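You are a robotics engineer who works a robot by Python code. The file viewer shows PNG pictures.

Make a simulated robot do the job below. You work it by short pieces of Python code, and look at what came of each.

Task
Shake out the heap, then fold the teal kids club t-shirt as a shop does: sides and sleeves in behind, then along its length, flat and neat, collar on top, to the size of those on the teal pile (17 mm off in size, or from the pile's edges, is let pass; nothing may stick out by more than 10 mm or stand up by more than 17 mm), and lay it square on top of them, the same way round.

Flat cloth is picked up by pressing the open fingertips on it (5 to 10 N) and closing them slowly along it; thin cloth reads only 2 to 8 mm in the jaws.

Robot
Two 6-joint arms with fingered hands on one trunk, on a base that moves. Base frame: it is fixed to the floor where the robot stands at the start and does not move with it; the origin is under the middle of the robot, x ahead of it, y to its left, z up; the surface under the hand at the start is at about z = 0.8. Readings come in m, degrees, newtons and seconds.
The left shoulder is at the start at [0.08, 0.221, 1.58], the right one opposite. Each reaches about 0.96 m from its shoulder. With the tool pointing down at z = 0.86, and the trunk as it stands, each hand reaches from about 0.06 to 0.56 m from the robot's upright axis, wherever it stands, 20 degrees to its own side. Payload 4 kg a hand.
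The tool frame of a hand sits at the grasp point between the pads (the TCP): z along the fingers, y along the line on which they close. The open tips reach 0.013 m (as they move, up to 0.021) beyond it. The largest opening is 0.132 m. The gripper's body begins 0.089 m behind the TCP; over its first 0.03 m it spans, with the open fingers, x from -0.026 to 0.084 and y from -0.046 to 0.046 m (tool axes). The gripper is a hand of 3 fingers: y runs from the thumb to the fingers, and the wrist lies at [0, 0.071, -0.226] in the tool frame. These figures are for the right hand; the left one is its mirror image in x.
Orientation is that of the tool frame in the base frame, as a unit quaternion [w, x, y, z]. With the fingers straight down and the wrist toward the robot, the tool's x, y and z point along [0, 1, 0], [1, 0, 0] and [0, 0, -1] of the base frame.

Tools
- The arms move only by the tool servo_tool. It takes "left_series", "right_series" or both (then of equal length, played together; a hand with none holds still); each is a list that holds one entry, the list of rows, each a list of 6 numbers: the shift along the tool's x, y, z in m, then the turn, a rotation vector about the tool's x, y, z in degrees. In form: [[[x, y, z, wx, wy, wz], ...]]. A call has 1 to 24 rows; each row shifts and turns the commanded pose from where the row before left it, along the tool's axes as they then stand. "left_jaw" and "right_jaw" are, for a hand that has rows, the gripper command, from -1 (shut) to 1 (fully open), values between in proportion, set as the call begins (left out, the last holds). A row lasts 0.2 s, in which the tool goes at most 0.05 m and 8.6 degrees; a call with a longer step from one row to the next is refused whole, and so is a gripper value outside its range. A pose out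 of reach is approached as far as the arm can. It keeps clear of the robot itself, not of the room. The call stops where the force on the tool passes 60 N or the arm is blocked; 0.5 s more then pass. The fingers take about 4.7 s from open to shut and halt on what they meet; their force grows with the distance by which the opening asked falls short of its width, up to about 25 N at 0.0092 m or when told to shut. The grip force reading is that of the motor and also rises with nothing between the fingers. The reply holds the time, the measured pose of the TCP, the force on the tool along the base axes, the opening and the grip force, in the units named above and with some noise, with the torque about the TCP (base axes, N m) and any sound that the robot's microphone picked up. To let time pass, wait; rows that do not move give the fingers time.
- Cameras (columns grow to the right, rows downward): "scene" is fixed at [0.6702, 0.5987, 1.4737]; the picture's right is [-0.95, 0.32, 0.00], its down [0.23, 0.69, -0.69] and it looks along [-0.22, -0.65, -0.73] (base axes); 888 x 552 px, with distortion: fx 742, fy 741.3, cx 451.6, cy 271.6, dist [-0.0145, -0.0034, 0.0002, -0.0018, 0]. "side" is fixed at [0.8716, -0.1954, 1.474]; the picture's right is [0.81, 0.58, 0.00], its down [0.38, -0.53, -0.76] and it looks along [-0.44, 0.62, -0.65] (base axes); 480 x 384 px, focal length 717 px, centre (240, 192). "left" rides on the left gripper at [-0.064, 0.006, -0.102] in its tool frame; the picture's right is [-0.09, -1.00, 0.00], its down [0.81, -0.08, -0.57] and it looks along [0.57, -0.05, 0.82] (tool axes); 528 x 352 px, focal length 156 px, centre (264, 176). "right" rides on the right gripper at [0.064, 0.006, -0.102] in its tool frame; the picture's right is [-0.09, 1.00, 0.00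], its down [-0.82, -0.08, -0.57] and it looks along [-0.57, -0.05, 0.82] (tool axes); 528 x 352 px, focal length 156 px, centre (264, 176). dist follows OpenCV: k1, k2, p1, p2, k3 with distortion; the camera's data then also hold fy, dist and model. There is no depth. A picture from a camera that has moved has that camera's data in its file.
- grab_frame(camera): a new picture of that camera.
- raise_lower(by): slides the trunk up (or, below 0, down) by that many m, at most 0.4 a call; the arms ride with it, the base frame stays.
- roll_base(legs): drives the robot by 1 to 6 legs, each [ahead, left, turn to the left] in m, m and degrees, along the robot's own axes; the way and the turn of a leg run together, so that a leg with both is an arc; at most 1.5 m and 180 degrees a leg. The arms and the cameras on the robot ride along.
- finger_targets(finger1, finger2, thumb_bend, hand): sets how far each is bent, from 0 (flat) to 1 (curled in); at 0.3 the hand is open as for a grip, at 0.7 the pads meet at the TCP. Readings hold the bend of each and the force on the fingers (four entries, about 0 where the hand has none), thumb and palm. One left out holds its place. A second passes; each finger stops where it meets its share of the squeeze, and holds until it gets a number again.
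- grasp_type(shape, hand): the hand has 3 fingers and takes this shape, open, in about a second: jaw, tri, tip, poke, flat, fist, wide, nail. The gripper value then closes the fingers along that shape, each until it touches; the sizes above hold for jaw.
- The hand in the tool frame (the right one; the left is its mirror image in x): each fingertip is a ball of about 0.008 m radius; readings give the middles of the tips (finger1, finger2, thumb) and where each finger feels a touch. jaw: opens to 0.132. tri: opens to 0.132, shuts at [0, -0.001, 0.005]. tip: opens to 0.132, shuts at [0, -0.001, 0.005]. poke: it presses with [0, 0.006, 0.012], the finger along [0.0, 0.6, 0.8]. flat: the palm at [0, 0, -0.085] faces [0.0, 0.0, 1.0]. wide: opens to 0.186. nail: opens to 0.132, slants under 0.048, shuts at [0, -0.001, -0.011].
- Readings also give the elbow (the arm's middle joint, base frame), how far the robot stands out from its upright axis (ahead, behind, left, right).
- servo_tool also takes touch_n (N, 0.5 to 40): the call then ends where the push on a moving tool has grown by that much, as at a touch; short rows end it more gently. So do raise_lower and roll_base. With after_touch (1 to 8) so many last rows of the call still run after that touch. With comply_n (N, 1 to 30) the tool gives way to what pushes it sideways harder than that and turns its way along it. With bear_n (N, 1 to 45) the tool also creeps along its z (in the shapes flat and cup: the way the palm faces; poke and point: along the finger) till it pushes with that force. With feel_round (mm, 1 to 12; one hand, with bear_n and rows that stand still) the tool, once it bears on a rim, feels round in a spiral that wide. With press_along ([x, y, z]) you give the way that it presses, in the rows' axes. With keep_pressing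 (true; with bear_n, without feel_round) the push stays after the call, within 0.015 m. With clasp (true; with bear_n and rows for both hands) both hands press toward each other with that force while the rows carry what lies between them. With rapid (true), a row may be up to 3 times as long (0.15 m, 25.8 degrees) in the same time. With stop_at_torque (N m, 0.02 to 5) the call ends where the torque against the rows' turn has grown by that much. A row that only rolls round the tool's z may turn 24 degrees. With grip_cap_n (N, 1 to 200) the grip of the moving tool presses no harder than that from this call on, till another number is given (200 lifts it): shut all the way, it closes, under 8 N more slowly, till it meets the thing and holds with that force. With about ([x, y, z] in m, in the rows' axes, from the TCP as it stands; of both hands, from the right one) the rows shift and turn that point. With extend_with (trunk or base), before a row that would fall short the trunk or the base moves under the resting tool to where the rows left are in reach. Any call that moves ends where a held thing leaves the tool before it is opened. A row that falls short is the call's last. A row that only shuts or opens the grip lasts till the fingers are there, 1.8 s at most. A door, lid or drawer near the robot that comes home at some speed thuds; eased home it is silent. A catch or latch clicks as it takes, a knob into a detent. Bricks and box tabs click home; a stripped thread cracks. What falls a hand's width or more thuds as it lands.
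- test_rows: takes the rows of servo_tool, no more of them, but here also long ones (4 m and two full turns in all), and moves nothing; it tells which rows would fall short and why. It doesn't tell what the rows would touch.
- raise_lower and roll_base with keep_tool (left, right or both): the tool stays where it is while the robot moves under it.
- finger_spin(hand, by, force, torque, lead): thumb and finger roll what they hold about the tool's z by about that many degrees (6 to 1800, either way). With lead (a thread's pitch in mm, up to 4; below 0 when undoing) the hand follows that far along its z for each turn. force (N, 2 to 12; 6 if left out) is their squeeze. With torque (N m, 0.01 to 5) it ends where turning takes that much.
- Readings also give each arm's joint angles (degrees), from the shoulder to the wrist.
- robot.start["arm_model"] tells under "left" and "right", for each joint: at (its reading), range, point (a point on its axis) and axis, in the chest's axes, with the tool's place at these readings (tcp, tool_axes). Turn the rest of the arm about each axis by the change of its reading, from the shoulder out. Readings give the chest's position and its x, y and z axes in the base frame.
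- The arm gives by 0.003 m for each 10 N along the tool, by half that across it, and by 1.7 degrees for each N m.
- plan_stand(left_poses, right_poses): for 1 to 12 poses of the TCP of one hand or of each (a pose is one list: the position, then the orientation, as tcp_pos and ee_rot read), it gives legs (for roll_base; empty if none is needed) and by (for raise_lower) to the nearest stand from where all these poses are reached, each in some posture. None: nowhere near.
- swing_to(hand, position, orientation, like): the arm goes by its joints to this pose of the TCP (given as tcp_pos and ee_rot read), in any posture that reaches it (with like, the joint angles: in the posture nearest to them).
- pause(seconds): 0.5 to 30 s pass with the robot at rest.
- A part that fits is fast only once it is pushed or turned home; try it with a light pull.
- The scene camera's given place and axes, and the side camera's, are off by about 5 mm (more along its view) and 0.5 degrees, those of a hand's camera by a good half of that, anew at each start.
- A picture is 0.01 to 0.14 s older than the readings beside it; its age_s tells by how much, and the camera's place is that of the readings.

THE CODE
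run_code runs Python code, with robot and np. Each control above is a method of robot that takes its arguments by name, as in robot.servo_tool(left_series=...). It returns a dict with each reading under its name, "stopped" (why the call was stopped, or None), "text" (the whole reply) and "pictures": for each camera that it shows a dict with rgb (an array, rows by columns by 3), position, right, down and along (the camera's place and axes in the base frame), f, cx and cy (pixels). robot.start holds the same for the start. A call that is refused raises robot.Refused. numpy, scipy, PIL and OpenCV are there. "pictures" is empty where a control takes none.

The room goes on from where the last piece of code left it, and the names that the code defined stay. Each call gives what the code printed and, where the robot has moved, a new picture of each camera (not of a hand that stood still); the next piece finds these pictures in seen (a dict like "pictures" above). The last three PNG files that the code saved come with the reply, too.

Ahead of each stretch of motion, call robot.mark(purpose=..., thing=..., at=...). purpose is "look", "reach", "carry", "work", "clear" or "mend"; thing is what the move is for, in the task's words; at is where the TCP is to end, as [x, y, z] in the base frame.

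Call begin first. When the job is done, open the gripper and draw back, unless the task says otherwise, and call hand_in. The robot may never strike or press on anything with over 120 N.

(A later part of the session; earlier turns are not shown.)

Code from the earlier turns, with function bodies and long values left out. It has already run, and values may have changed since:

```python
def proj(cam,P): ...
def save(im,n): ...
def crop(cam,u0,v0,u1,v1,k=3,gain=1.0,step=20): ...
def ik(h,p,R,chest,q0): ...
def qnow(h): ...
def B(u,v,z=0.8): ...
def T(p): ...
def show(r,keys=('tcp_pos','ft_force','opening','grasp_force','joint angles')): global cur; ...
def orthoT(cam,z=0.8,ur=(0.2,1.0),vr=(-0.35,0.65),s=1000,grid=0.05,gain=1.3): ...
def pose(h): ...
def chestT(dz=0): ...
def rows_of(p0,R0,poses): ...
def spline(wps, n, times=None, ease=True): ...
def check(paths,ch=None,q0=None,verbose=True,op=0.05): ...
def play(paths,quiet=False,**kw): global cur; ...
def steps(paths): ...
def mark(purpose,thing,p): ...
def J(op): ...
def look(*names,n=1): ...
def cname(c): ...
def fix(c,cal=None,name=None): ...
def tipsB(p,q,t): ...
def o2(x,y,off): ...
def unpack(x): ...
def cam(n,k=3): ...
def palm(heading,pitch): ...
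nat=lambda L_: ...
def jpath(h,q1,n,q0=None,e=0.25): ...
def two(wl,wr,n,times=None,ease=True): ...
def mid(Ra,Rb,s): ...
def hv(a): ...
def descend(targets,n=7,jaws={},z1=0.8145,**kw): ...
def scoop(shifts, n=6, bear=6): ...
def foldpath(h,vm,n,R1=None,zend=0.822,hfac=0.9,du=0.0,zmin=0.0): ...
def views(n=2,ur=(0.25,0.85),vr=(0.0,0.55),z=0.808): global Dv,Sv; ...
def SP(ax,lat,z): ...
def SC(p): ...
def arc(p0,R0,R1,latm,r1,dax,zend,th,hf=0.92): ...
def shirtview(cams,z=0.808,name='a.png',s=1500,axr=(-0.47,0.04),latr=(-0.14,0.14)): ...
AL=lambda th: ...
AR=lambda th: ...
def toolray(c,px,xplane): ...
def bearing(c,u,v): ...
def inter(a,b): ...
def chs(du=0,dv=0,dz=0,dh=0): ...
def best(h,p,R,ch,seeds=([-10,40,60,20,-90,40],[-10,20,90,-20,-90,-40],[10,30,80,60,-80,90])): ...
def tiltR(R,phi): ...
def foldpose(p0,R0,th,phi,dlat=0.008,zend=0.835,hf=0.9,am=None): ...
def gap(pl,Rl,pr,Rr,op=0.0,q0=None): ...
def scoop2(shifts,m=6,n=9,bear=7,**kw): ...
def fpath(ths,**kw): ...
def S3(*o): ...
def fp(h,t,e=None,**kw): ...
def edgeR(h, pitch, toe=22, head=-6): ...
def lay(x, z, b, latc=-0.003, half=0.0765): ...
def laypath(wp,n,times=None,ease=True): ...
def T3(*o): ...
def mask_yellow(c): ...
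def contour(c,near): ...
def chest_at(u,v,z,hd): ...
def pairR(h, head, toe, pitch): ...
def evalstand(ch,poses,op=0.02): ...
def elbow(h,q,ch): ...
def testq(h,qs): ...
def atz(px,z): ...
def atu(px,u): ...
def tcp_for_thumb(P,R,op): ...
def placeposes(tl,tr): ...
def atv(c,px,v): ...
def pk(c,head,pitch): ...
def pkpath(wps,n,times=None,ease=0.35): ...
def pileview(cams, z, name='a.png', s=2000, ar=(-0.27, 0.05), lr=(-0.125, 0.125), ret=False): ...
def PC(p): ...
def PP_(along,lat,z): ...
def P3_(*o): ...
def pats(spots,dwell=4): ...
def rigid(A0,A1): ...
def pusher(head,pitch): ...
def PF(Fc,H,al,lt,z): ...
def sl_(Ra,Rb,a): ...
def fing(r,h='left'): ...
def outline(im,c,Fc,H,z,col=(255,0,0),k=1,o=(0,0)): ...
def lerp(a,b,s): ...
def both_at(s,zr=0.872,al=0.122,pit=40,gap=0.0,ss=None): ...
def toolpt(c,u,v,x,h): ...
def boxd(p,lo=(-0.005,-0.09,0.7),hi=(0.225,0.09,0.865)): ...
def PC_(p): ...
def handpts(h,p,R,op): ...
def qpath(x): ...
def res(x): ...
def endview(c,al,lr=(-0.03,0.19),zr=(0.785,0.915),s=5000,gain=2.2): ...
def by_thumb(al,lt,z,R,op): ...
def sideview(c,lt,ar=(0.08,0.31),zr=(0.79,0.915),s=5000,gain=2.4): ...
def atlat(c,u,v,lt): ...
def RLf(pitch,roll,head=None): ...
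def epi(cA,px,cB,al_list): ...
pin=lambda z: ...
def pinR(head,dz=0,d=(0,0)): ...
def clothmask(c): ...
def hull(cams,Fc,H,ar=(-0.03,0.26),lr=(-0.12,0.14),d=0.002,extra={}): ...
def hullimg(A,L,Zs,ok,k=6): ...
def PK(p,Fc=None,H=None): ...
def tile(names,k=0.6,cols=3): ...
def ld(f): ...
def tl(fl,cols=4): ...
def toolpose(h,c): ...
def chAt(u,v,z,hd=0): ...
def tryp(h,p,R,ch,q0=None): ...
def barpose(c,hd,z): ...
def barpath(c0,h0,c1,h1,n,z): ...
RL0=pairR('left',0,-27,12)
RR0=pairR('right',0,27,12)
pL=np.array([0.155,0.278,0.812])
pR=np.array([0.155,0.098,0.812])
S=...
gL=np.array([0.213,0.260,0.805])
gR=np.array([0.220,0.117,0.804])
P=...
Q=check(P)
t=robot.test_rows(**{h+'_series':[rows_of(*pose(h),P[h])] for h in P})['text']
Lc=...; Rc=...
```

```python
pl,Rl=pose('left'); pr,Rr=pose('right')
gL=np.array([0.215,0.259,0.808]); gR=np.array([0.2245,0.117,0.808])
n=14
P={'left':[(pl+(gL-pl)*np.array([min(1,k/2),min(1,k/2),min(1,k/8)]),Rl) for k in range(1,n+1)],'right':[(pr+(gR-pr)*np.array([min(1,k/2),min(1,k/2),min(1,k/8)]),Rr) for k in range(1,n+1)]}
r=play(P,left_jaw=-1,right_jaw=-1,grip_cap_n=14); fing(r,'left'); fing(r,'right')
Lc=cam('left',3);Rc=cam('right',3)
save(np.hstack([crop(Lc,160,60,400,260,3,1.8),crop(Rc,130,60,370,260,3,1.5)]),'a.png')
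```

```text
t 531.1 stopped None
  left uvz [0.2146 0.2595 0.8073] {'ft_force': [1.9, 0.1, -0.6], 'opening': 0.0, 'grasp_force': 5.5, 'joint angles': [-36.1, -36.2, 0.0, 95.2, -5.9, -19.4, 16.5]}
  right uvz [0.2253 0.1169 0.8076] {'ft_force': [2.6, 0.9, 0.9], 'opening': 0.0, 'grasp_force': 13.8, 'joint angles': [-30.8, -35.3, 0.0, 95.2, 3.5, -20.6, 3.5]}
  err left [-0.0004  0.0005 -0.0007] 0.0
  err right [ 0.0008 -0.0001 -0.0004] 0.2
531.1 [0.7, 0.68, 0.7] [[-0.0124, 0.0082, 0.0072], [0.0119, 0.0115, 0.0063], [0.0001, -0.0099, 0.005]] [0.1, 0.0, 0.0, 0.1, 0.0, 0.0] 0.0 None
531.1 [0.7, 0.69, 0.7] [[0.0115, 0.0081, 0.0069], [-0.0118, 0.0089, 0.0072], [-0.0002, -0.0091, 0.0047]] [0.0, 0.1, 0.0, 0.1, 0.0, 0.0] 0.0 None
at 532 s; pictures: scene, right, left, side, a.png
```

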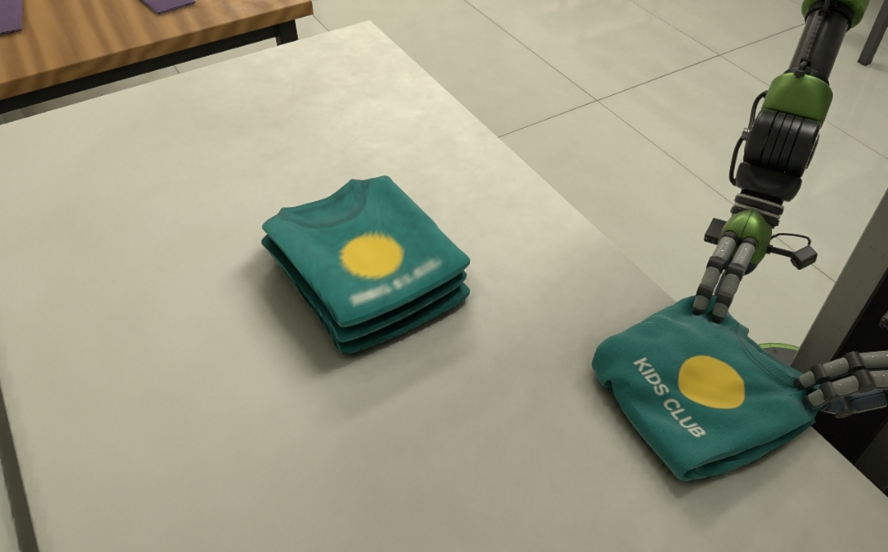

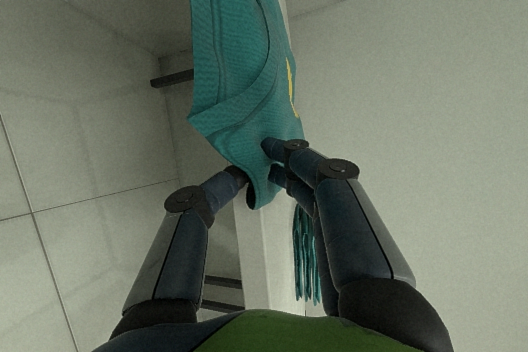

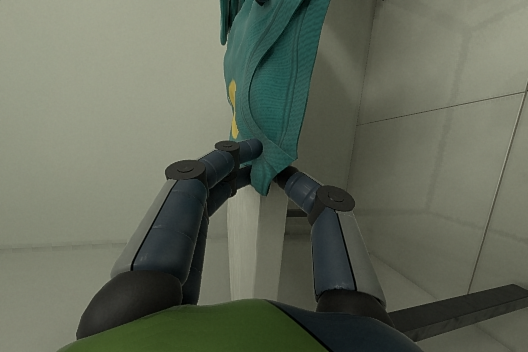

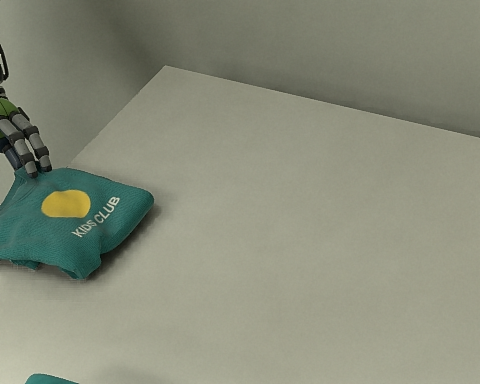

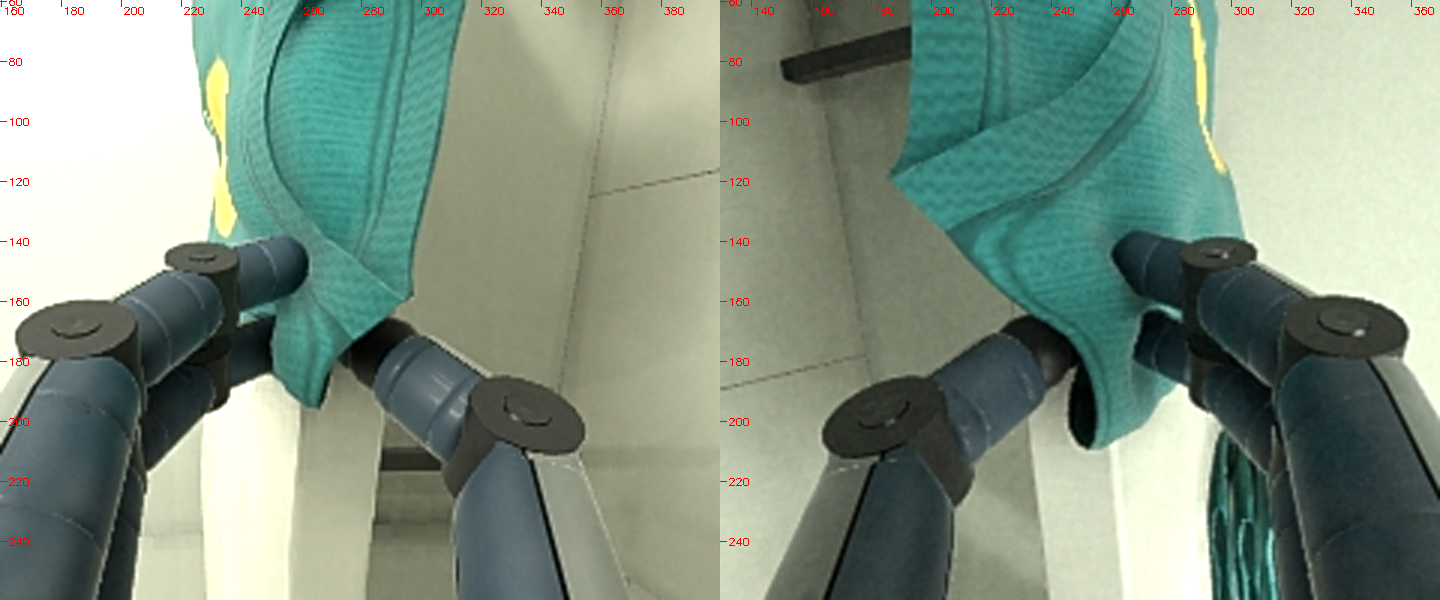

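```python
def arcpose(h,deg,rad,hinge,v,pitch,toe):
    a=np.radians(deg); return (np.array([hinge[0]-rad*np.cos(a),v,hinge[1]+rad*np.sin(a)]),pairR(h,0,toe,pitch))
hg=(0.40,0.808)
wl=[pose('left')]+[arcpose('left',d,r_,hg,0.260,p_,-27) for d,r_,p_ in ((20,0.183,20),(42,0.182,30))]
wr=[pose('right')]+[arcpose('right',d,r_,hg,0.117,p_,27) for d,r_,p_ in ((20,0.174,20),(42,0.174,30))]
P=two(wl,wr,10); steps(P); check(P)
mark('mend','teal kids club t-shirt',wr[-1][0])
r=play(P); fing(r,'left'); fing(r,'right')
S=cam('scene',3);Sd=cam('side',3)
save(crop(S,560,230,888,520,3,1.4),'a.png'); save(crop(Sd,0,80,220,310,4,1.4),'b.png')
```

```text
left 10 max step 0.0173 2.56
right 10 max step 0.0164 2.55
left maxerr 0.0000 at 7 qmin [-33. -39.  98.   2. -71.  -7.] qmax [-16. -33. 125.  16. -22.   8.] maxdq 8.8 end [-16. -33. 125.  16. -71.  -7.]
right maxerr 0.0000 at 6 qmin [-29. -38.  98.   7. -71.  -9.] qmax [-15. -32. 124.  16. -24.  -1.] maxdq 7.0 end [-15. -32. 124.  16. -71.  -9.]
arm gap [0.077 0.    4.    4.   ]
t 534.3 stopped None
  left uvz [0.2651 0.26   0.9299] {'ft_force': [1.5, -0.4, -1.0], 'opening': 0.0, 'grasp_force': 13.6, 'joint angles': [-16.8, -33.7, 0.0, 125.5, 15.8, -70.5, -6.5]}
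  right uvz [0.2713 0.1167 0.9244] {'ft_force': [2.6, 0.9, -0.3], 'opening': 0.0, 'grasp_force': 14.4, 'joint angles': [-14.7, -32.6, 0.0, 124.0, 17.0, -71.0, -9.1]}
  err left [0.0004 0.     0.0001] 0.4
  err right [ 0.0006 -0.0003 -0.    ] 0.5
534.3 [0.7, 0.7, 0.7] [[-0.012, 0.0071, 0.0063], [0.0118, 0.0079, 0.0052], [-0.0005, -0.0078, 0.0043]] [0.0, 0.0, 0.1, 0.0, 0.0, 0.0] 0.0 None
534.3 [0.7, 0.7, 0.7] [[0.0118, 0.0072, 0.0058], [-0.0124, 0.008, 0.0054], [0.0001, -0.007, 0.0057]] [0.0, 0.0, 0.0, 0.0, 0.0, 0.1] 0.0 None
at 534 s; pictures: scene, right, left, side, a.png, b.png
```

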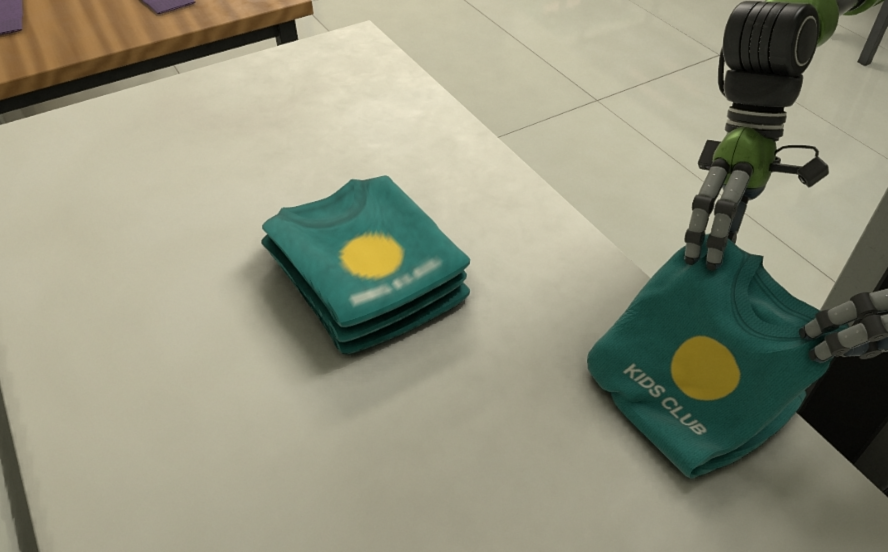

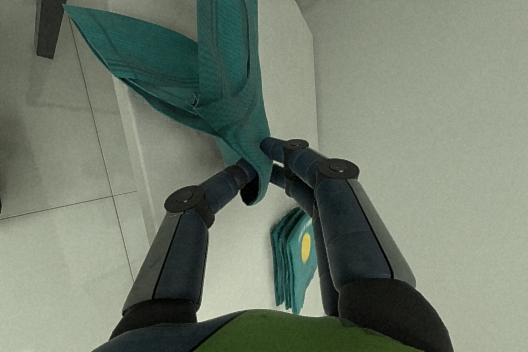

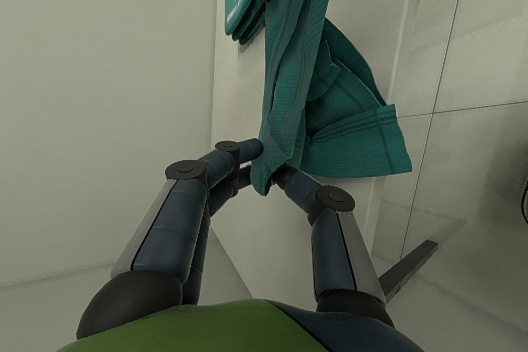

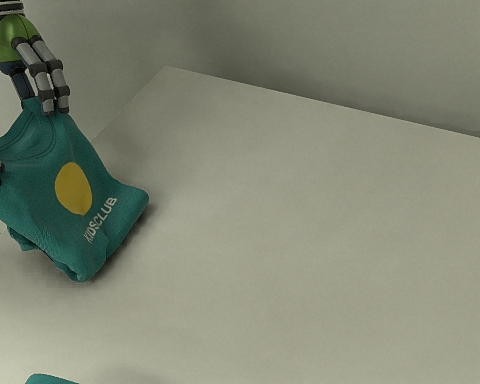

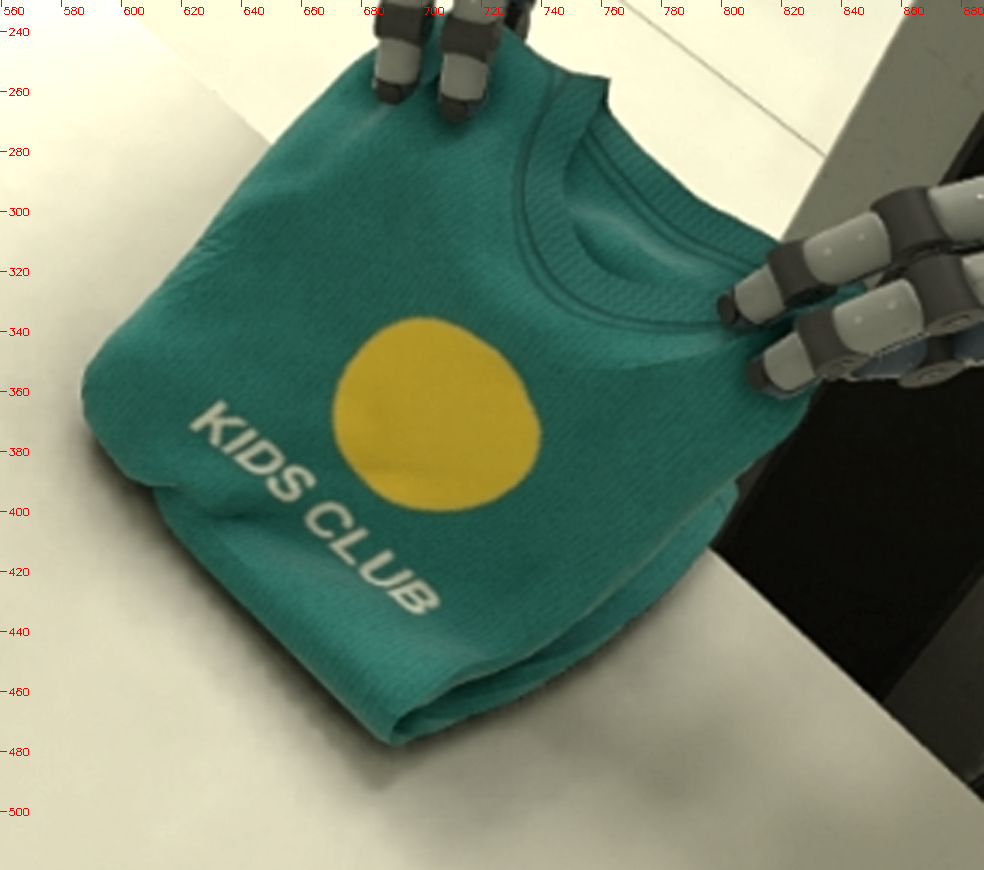

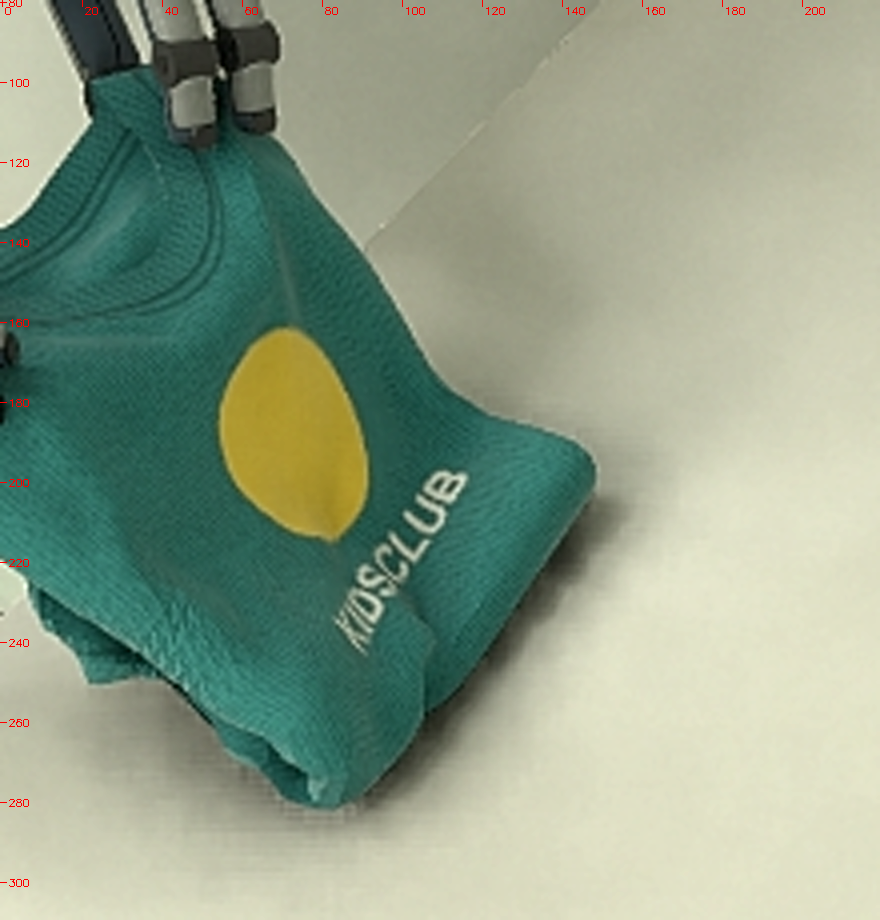

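```python
Lc=cam('left',4);Rc=cam('right',4)
a=orthoT(Lc,0.804,(0.18,0.44),(0.04,0.34),s=2600,grid=0.05,gain=2.0); b=orthoT(Rc,0.804,(0.18,0.44),(0.04,0.34),s=2600,grid=0.05,gain=2.0)
save(np.hstack([a,b]),'a.png'); save(crop(Lc,270,0,430,190,6,2.2,10),'b.png'); save(crop(Rc,55,0,255,170,6,2.2,10),'c.png')
```

```text
at 534 s; pictures: a.png, b.png, c.png
```

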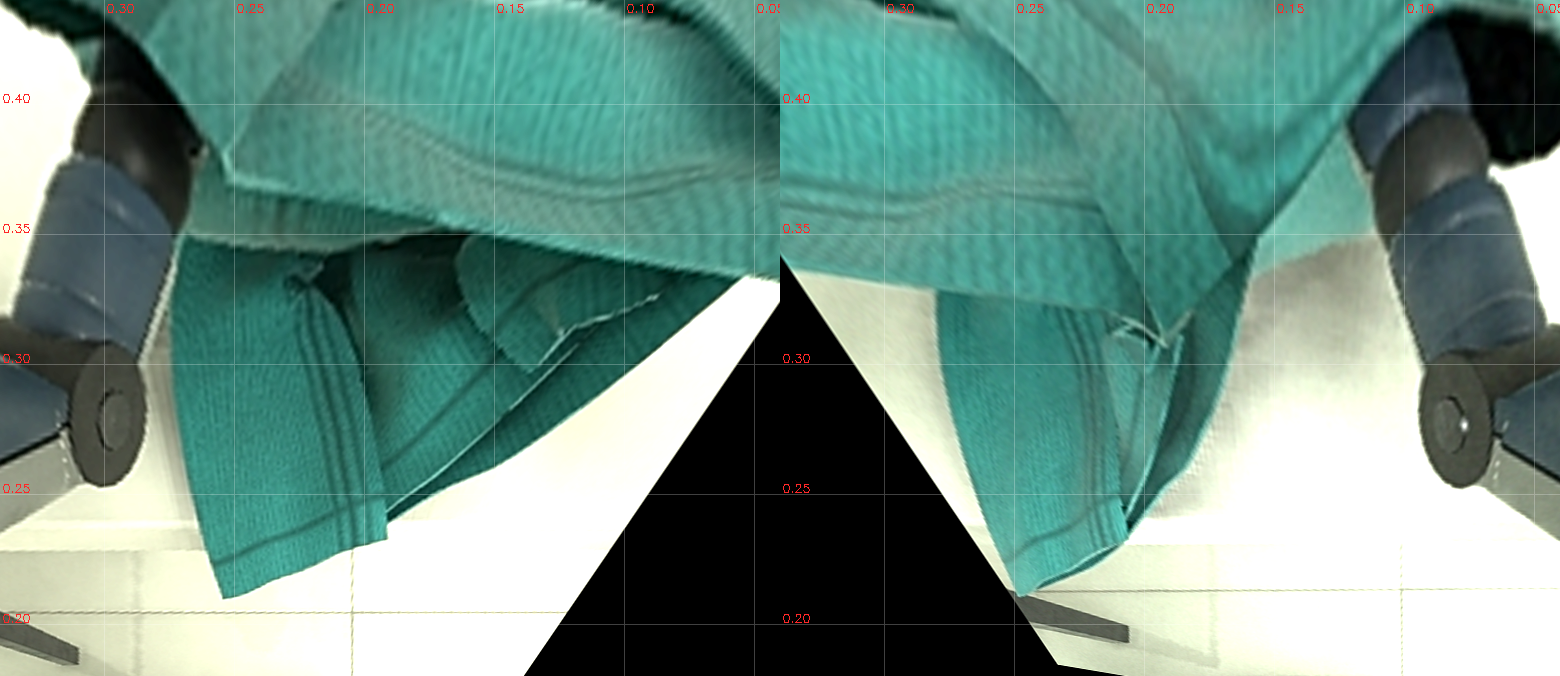

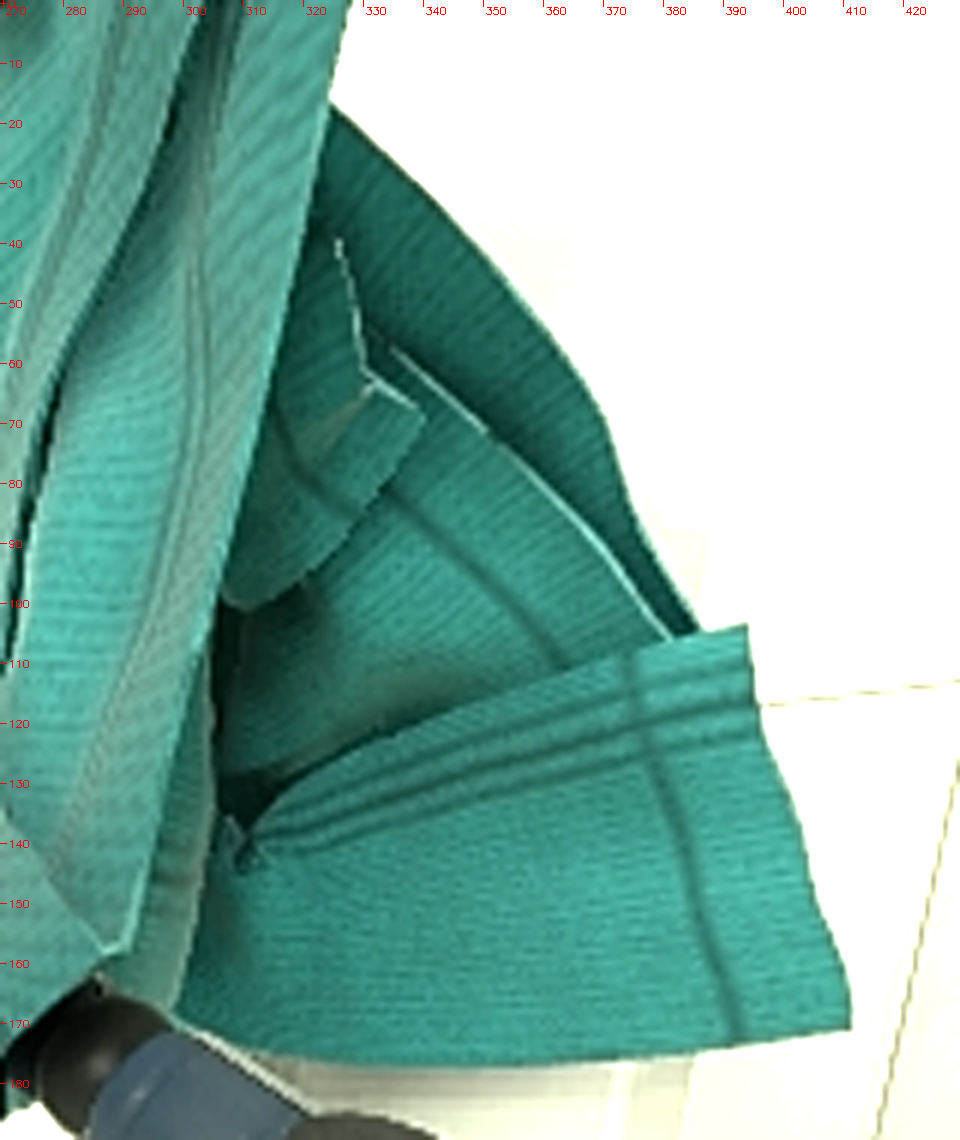

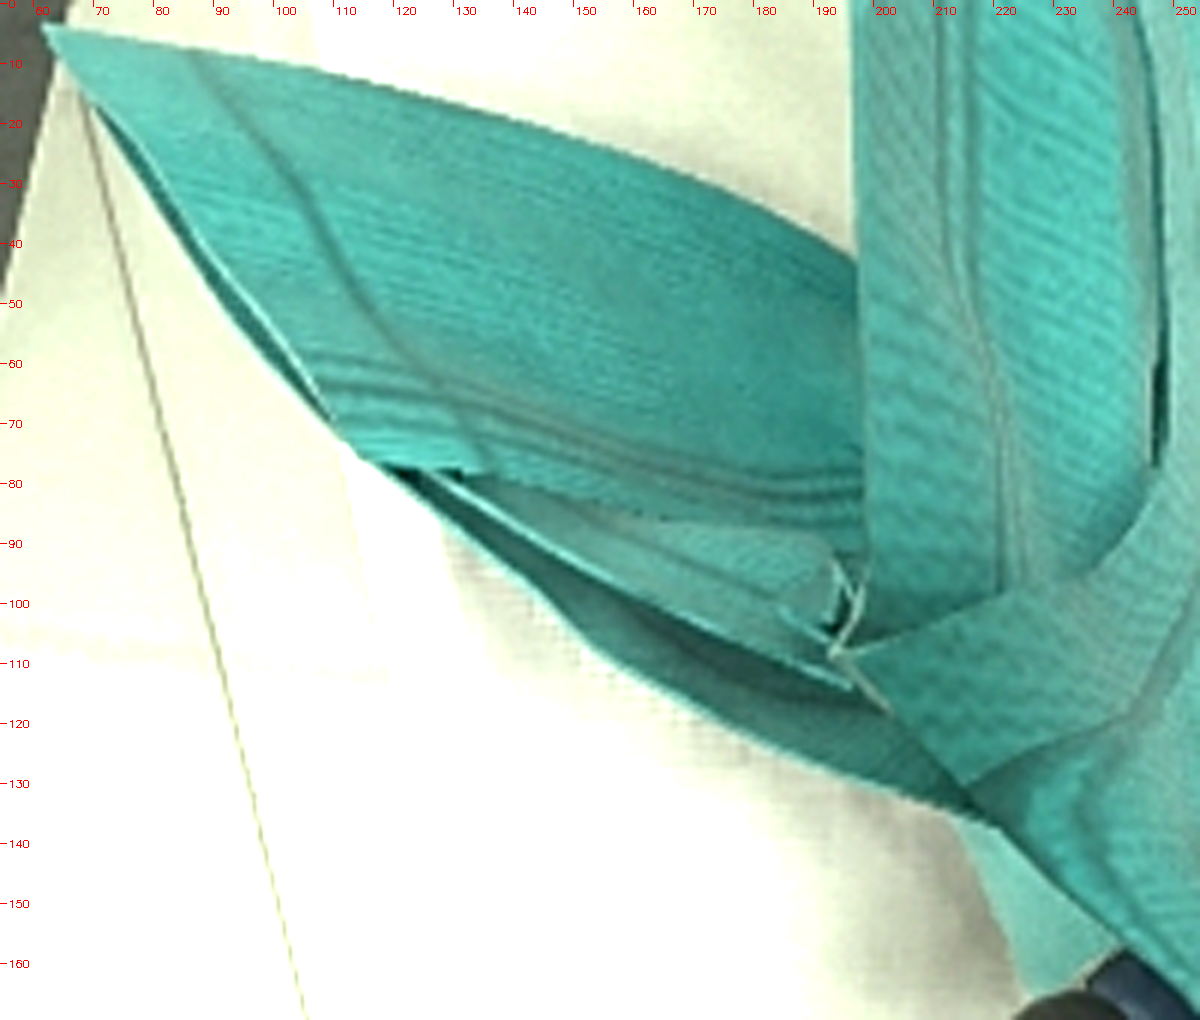

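```python
wl=[pose('left'),(np.array([0.30,0.261,0.965]),pairR('left',0,-27,36)),(np.array([0.345,0.262,0.988]),pairR('left',0,-27,42))]
wr=[pose('right'),(np.array([0.305,0.117,0.96]),pairR('right',0,27,36)),(np.array([0.348,0.118,0.984]),pairR('right',0,27,42))]
P=two(wl,wr,6); steps(P); check(P)
mark('mend','teal kids club t-shirt',wr[-1][0]+[0.12,0,0])
r=play(P)
Lc=cam('left',4);Rc=cam('right',4);Sd=cam('side',3)
save(crop(Lc,250,0,500,250,4,2.0,20),'a.png'); save(crop(Rc,30,0,280,250,4,2.0,20),'b.png'); save(crop(Sd,0,80,220,310,4,1.4),'c.png')
```

```text
left 6 max step 0.0211 2.63
right 6 max step 0.0208 2.57
left maxerr 0.0000 at 3 qmin [ -15.  -31.  125.   16. -104.   -7.] qmax [ -9. -13. 128.  20. -75.  -3.] maxdq 7.6 end [  -9.  -13.  125.   20. -104.   -3.]
right maxerr 0.0000 at 3 qmin [ -14.  -30.  124.   17. -103.   -8.] qmax [-10. -12. 127.  20. -76.  -4.] maxdq 7.2 end [ -10.  -12.  124.   20. -103.   -4.]
arm gap [0.079 0.    4.    4.   ]
t 536.9 stopped None
  left uvz [0.3465 0.2615 0.9877] {'ft_force': [0.8, -0.3, -0.4], 'opening': 0.0, 'grasp_force': 13.7, 'joint angles': [-9.6, -13.2, 0.0, 126.0, 19.5, -103.9, -3.2]}
  right uvz [0.3474 0.1179 0.9836] {'ft_force': [2.3, 1.1, -0.1], 'opening': 0.0, 'grasp_force': 13.7, 'joint angles': [-9.6, -13.0, 0.0, 125.2, 19.6, -103.5, -3.7]}
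  err left [ 0.0015 -0.0005 -0.0003] 0.4
  err right [-0.0006 -0.0001 -0.0004] 0.3
at 537 s; pictures: scene, right, left, side, a.png, b.png, c.png
```

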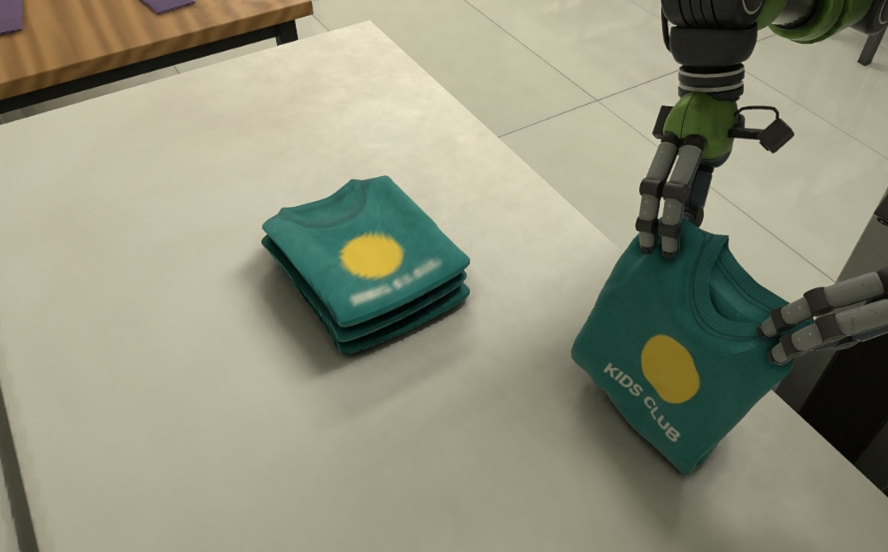

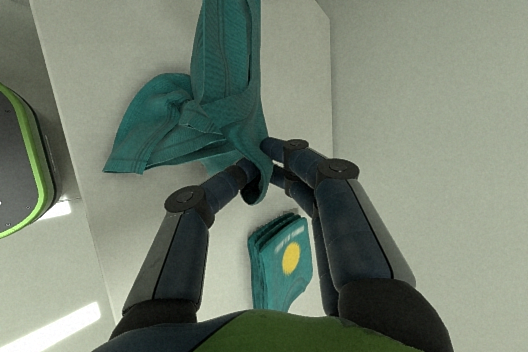

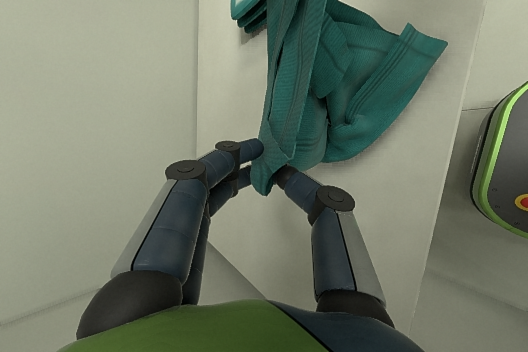

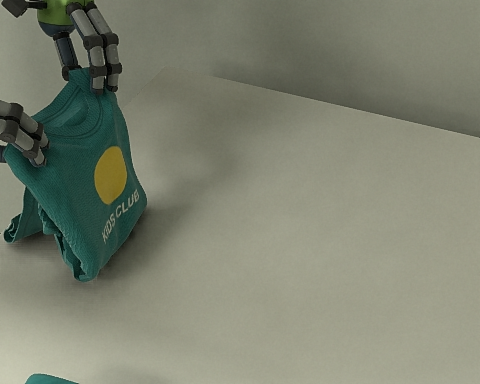

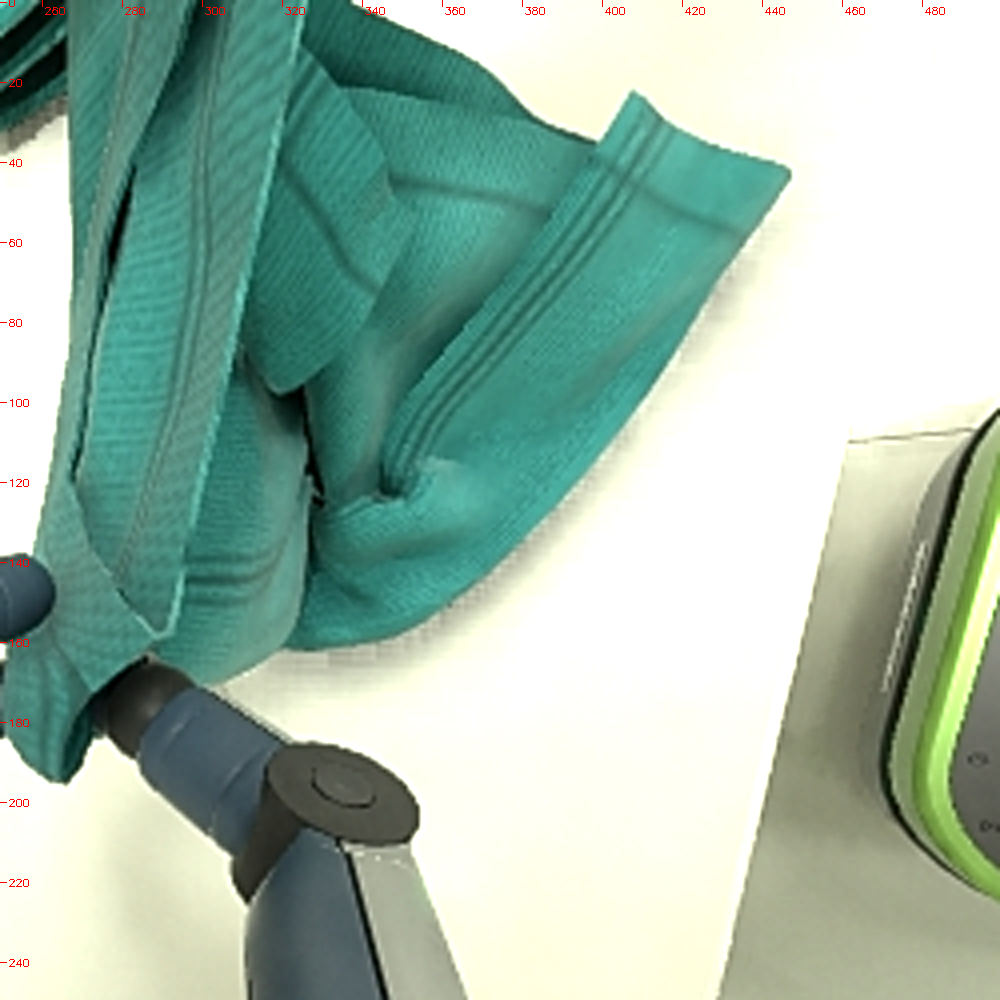

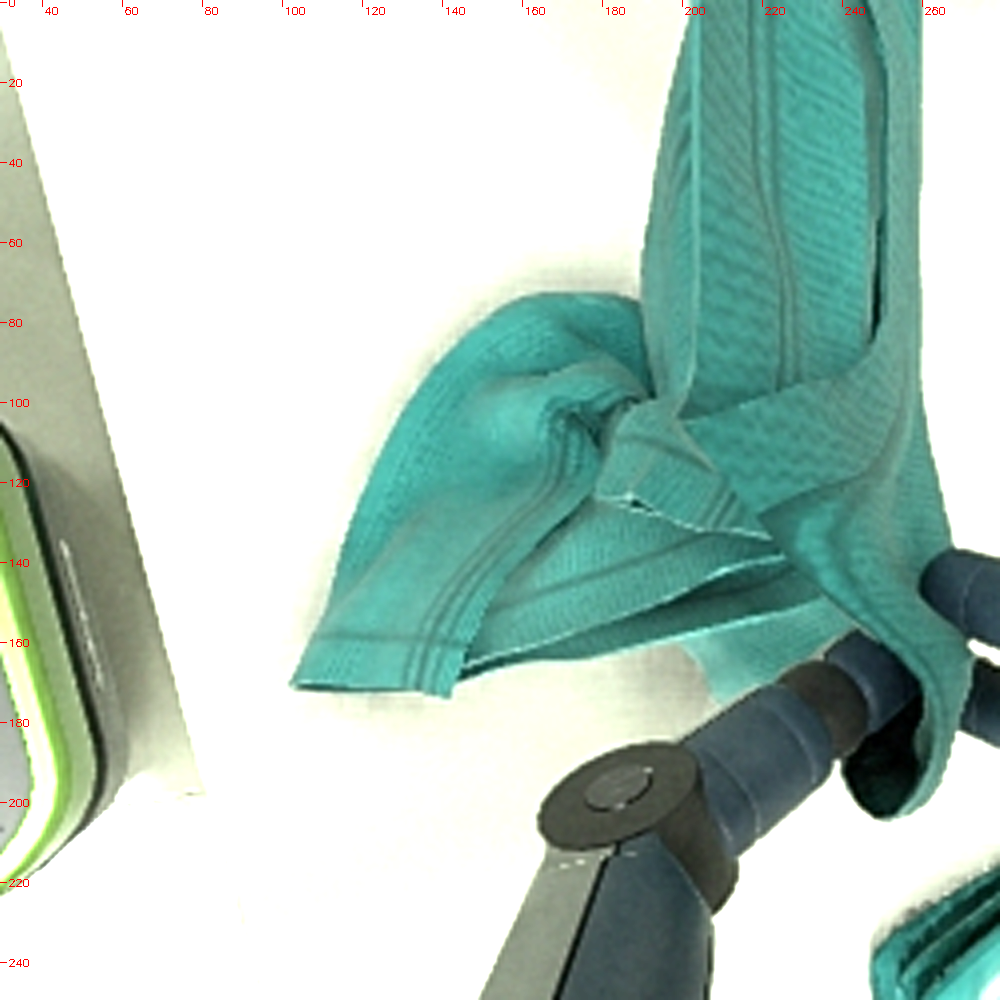

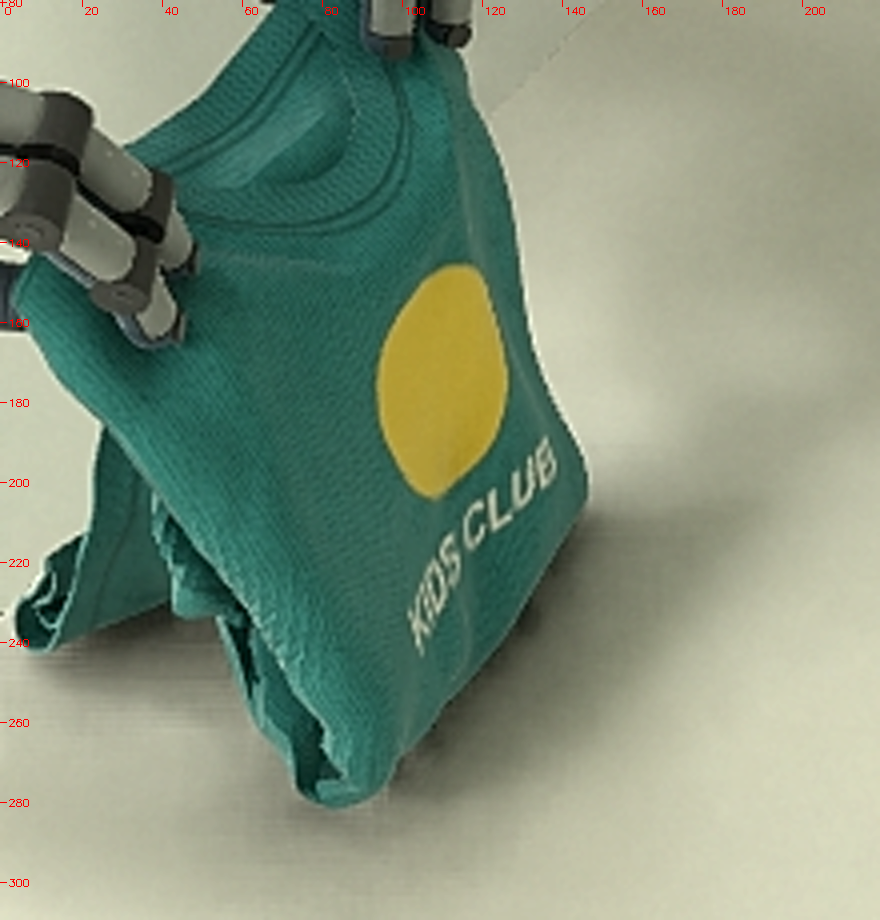

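```python
ch=chestT(0.13)
for h,toe in (('left',-27),('right',27)):
    p,R=pose(h)
    for dz,pt in ((0.13,42),(0.235,28)):
        q,e=ik(h,p+[0.02,0,dz],pairR(h,0,toe,pt),ch,qnow(h)); print(h,q.round(),round(e,4))
mark('mend','teal kids club t-shirt',pose('right')[0]+[0.02,0,0.235])
r=robot.raise_lower(by=0.13); show(r); print(chestT()[0])
P=two([pose('left'),(pose('left')[0]+[0.02,0,0.105],pairR('left',0,-27,28))],[pose('right'),(pose('right')[0]+[0.02,0,0.109],pairR('right',0,27,28))],5); steps(P); check(P)
r=play(P)
Lc=cam('left',3);Rc=cam('right',3);Sd=cam('side',3)
save(crop(Lc,250,0,500,250,4,2.0,20),'a.png'); save(crop(Rc,30,0,280,250,4,2.0,20),'b.png'); save(crop(Sd,0,20,260,310,4,1.4),'c.png')
```

```text
left [  -9.  -10.  122.   20. -104.   -4.] 0.0
left [ -10.  -11.  137.   17. -104.   -4.] 0.0
right [  -9.   -9.  122.   20. -104.   -4.] 0.0
right [ -10.  -11.  137.   17. -103.   -4.] 0.0
t 539.4 stopped None
  left uvz [0.3466 0.2616 1.1162] {'ft_force': [1.0, 0.1, -0.5], 'opening': 0.0, 'grasp_force': 13.8, 'joint angles': [-9.6, -13.2, 0.0, 126.0, 19.5, -103.8, -3.2]}
  right uvz [0.3478 0.1181 1.1127] {'ft_force': [2.3, 0.8, -0.1], 'opening': 0.0, 'grasp_force': 14.3, 'joint angles': [-9.6, -12.9, 0.0, 125.1, 19.6, -103.5, -3.6]}
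[-0.11266307  0.19061333  1.5807    ]
left 5 max step 0.0284 3.71
right 5 max step 0.0294 3.74
left maxerr 0.0000 at 0 qmin [ -10.  -13.  127.   17. -104.   -4.] qmax [  -9.  -11.  137.   19. -104.   -3.] maxdq 3.2 end [ -10.  -11.  137.   17. -104.   -4.]
right maxerr 0.0000 at 0 qmin [ -10.  -12.  127.   17. -104.   -4.] qmax [ -10.  -11.  137.   19. -104.   -4.] maxdq 3.4 end [ -10.  -11.  137.   17. -104.   -4.]
arm gap [0.078 0.    4.    4.   ]
t 542.0 stopped None
  left uvz [0.3671 0.2617 1.222 ] {'ft_force': [1.3, 0.0, -0.7], 'opening': 0.0, 'grasp_force': 14.4, 'joint angles': [-9.9, -11.3, 0.0, 138.0, 17.9, -104.5, -3.7]}
  right uvz [0.3679 0.1181 1.222 ] {'ft_force': [2.8, 0.7, -0.6], 'opening': 0.0, 'grasp_force': 14.5, 'joint angles': [-10.0, -11.3, 0.0, 137.8, 17.8, -104.0, -4.0]}
  err left [0.0005 0.0002 0.0008] 0.7
  err right [0.0001 0.0001 0.0003] 0.4
at 543 s; pictures: scene, right, left, side, a.png, b.png, c.png
```

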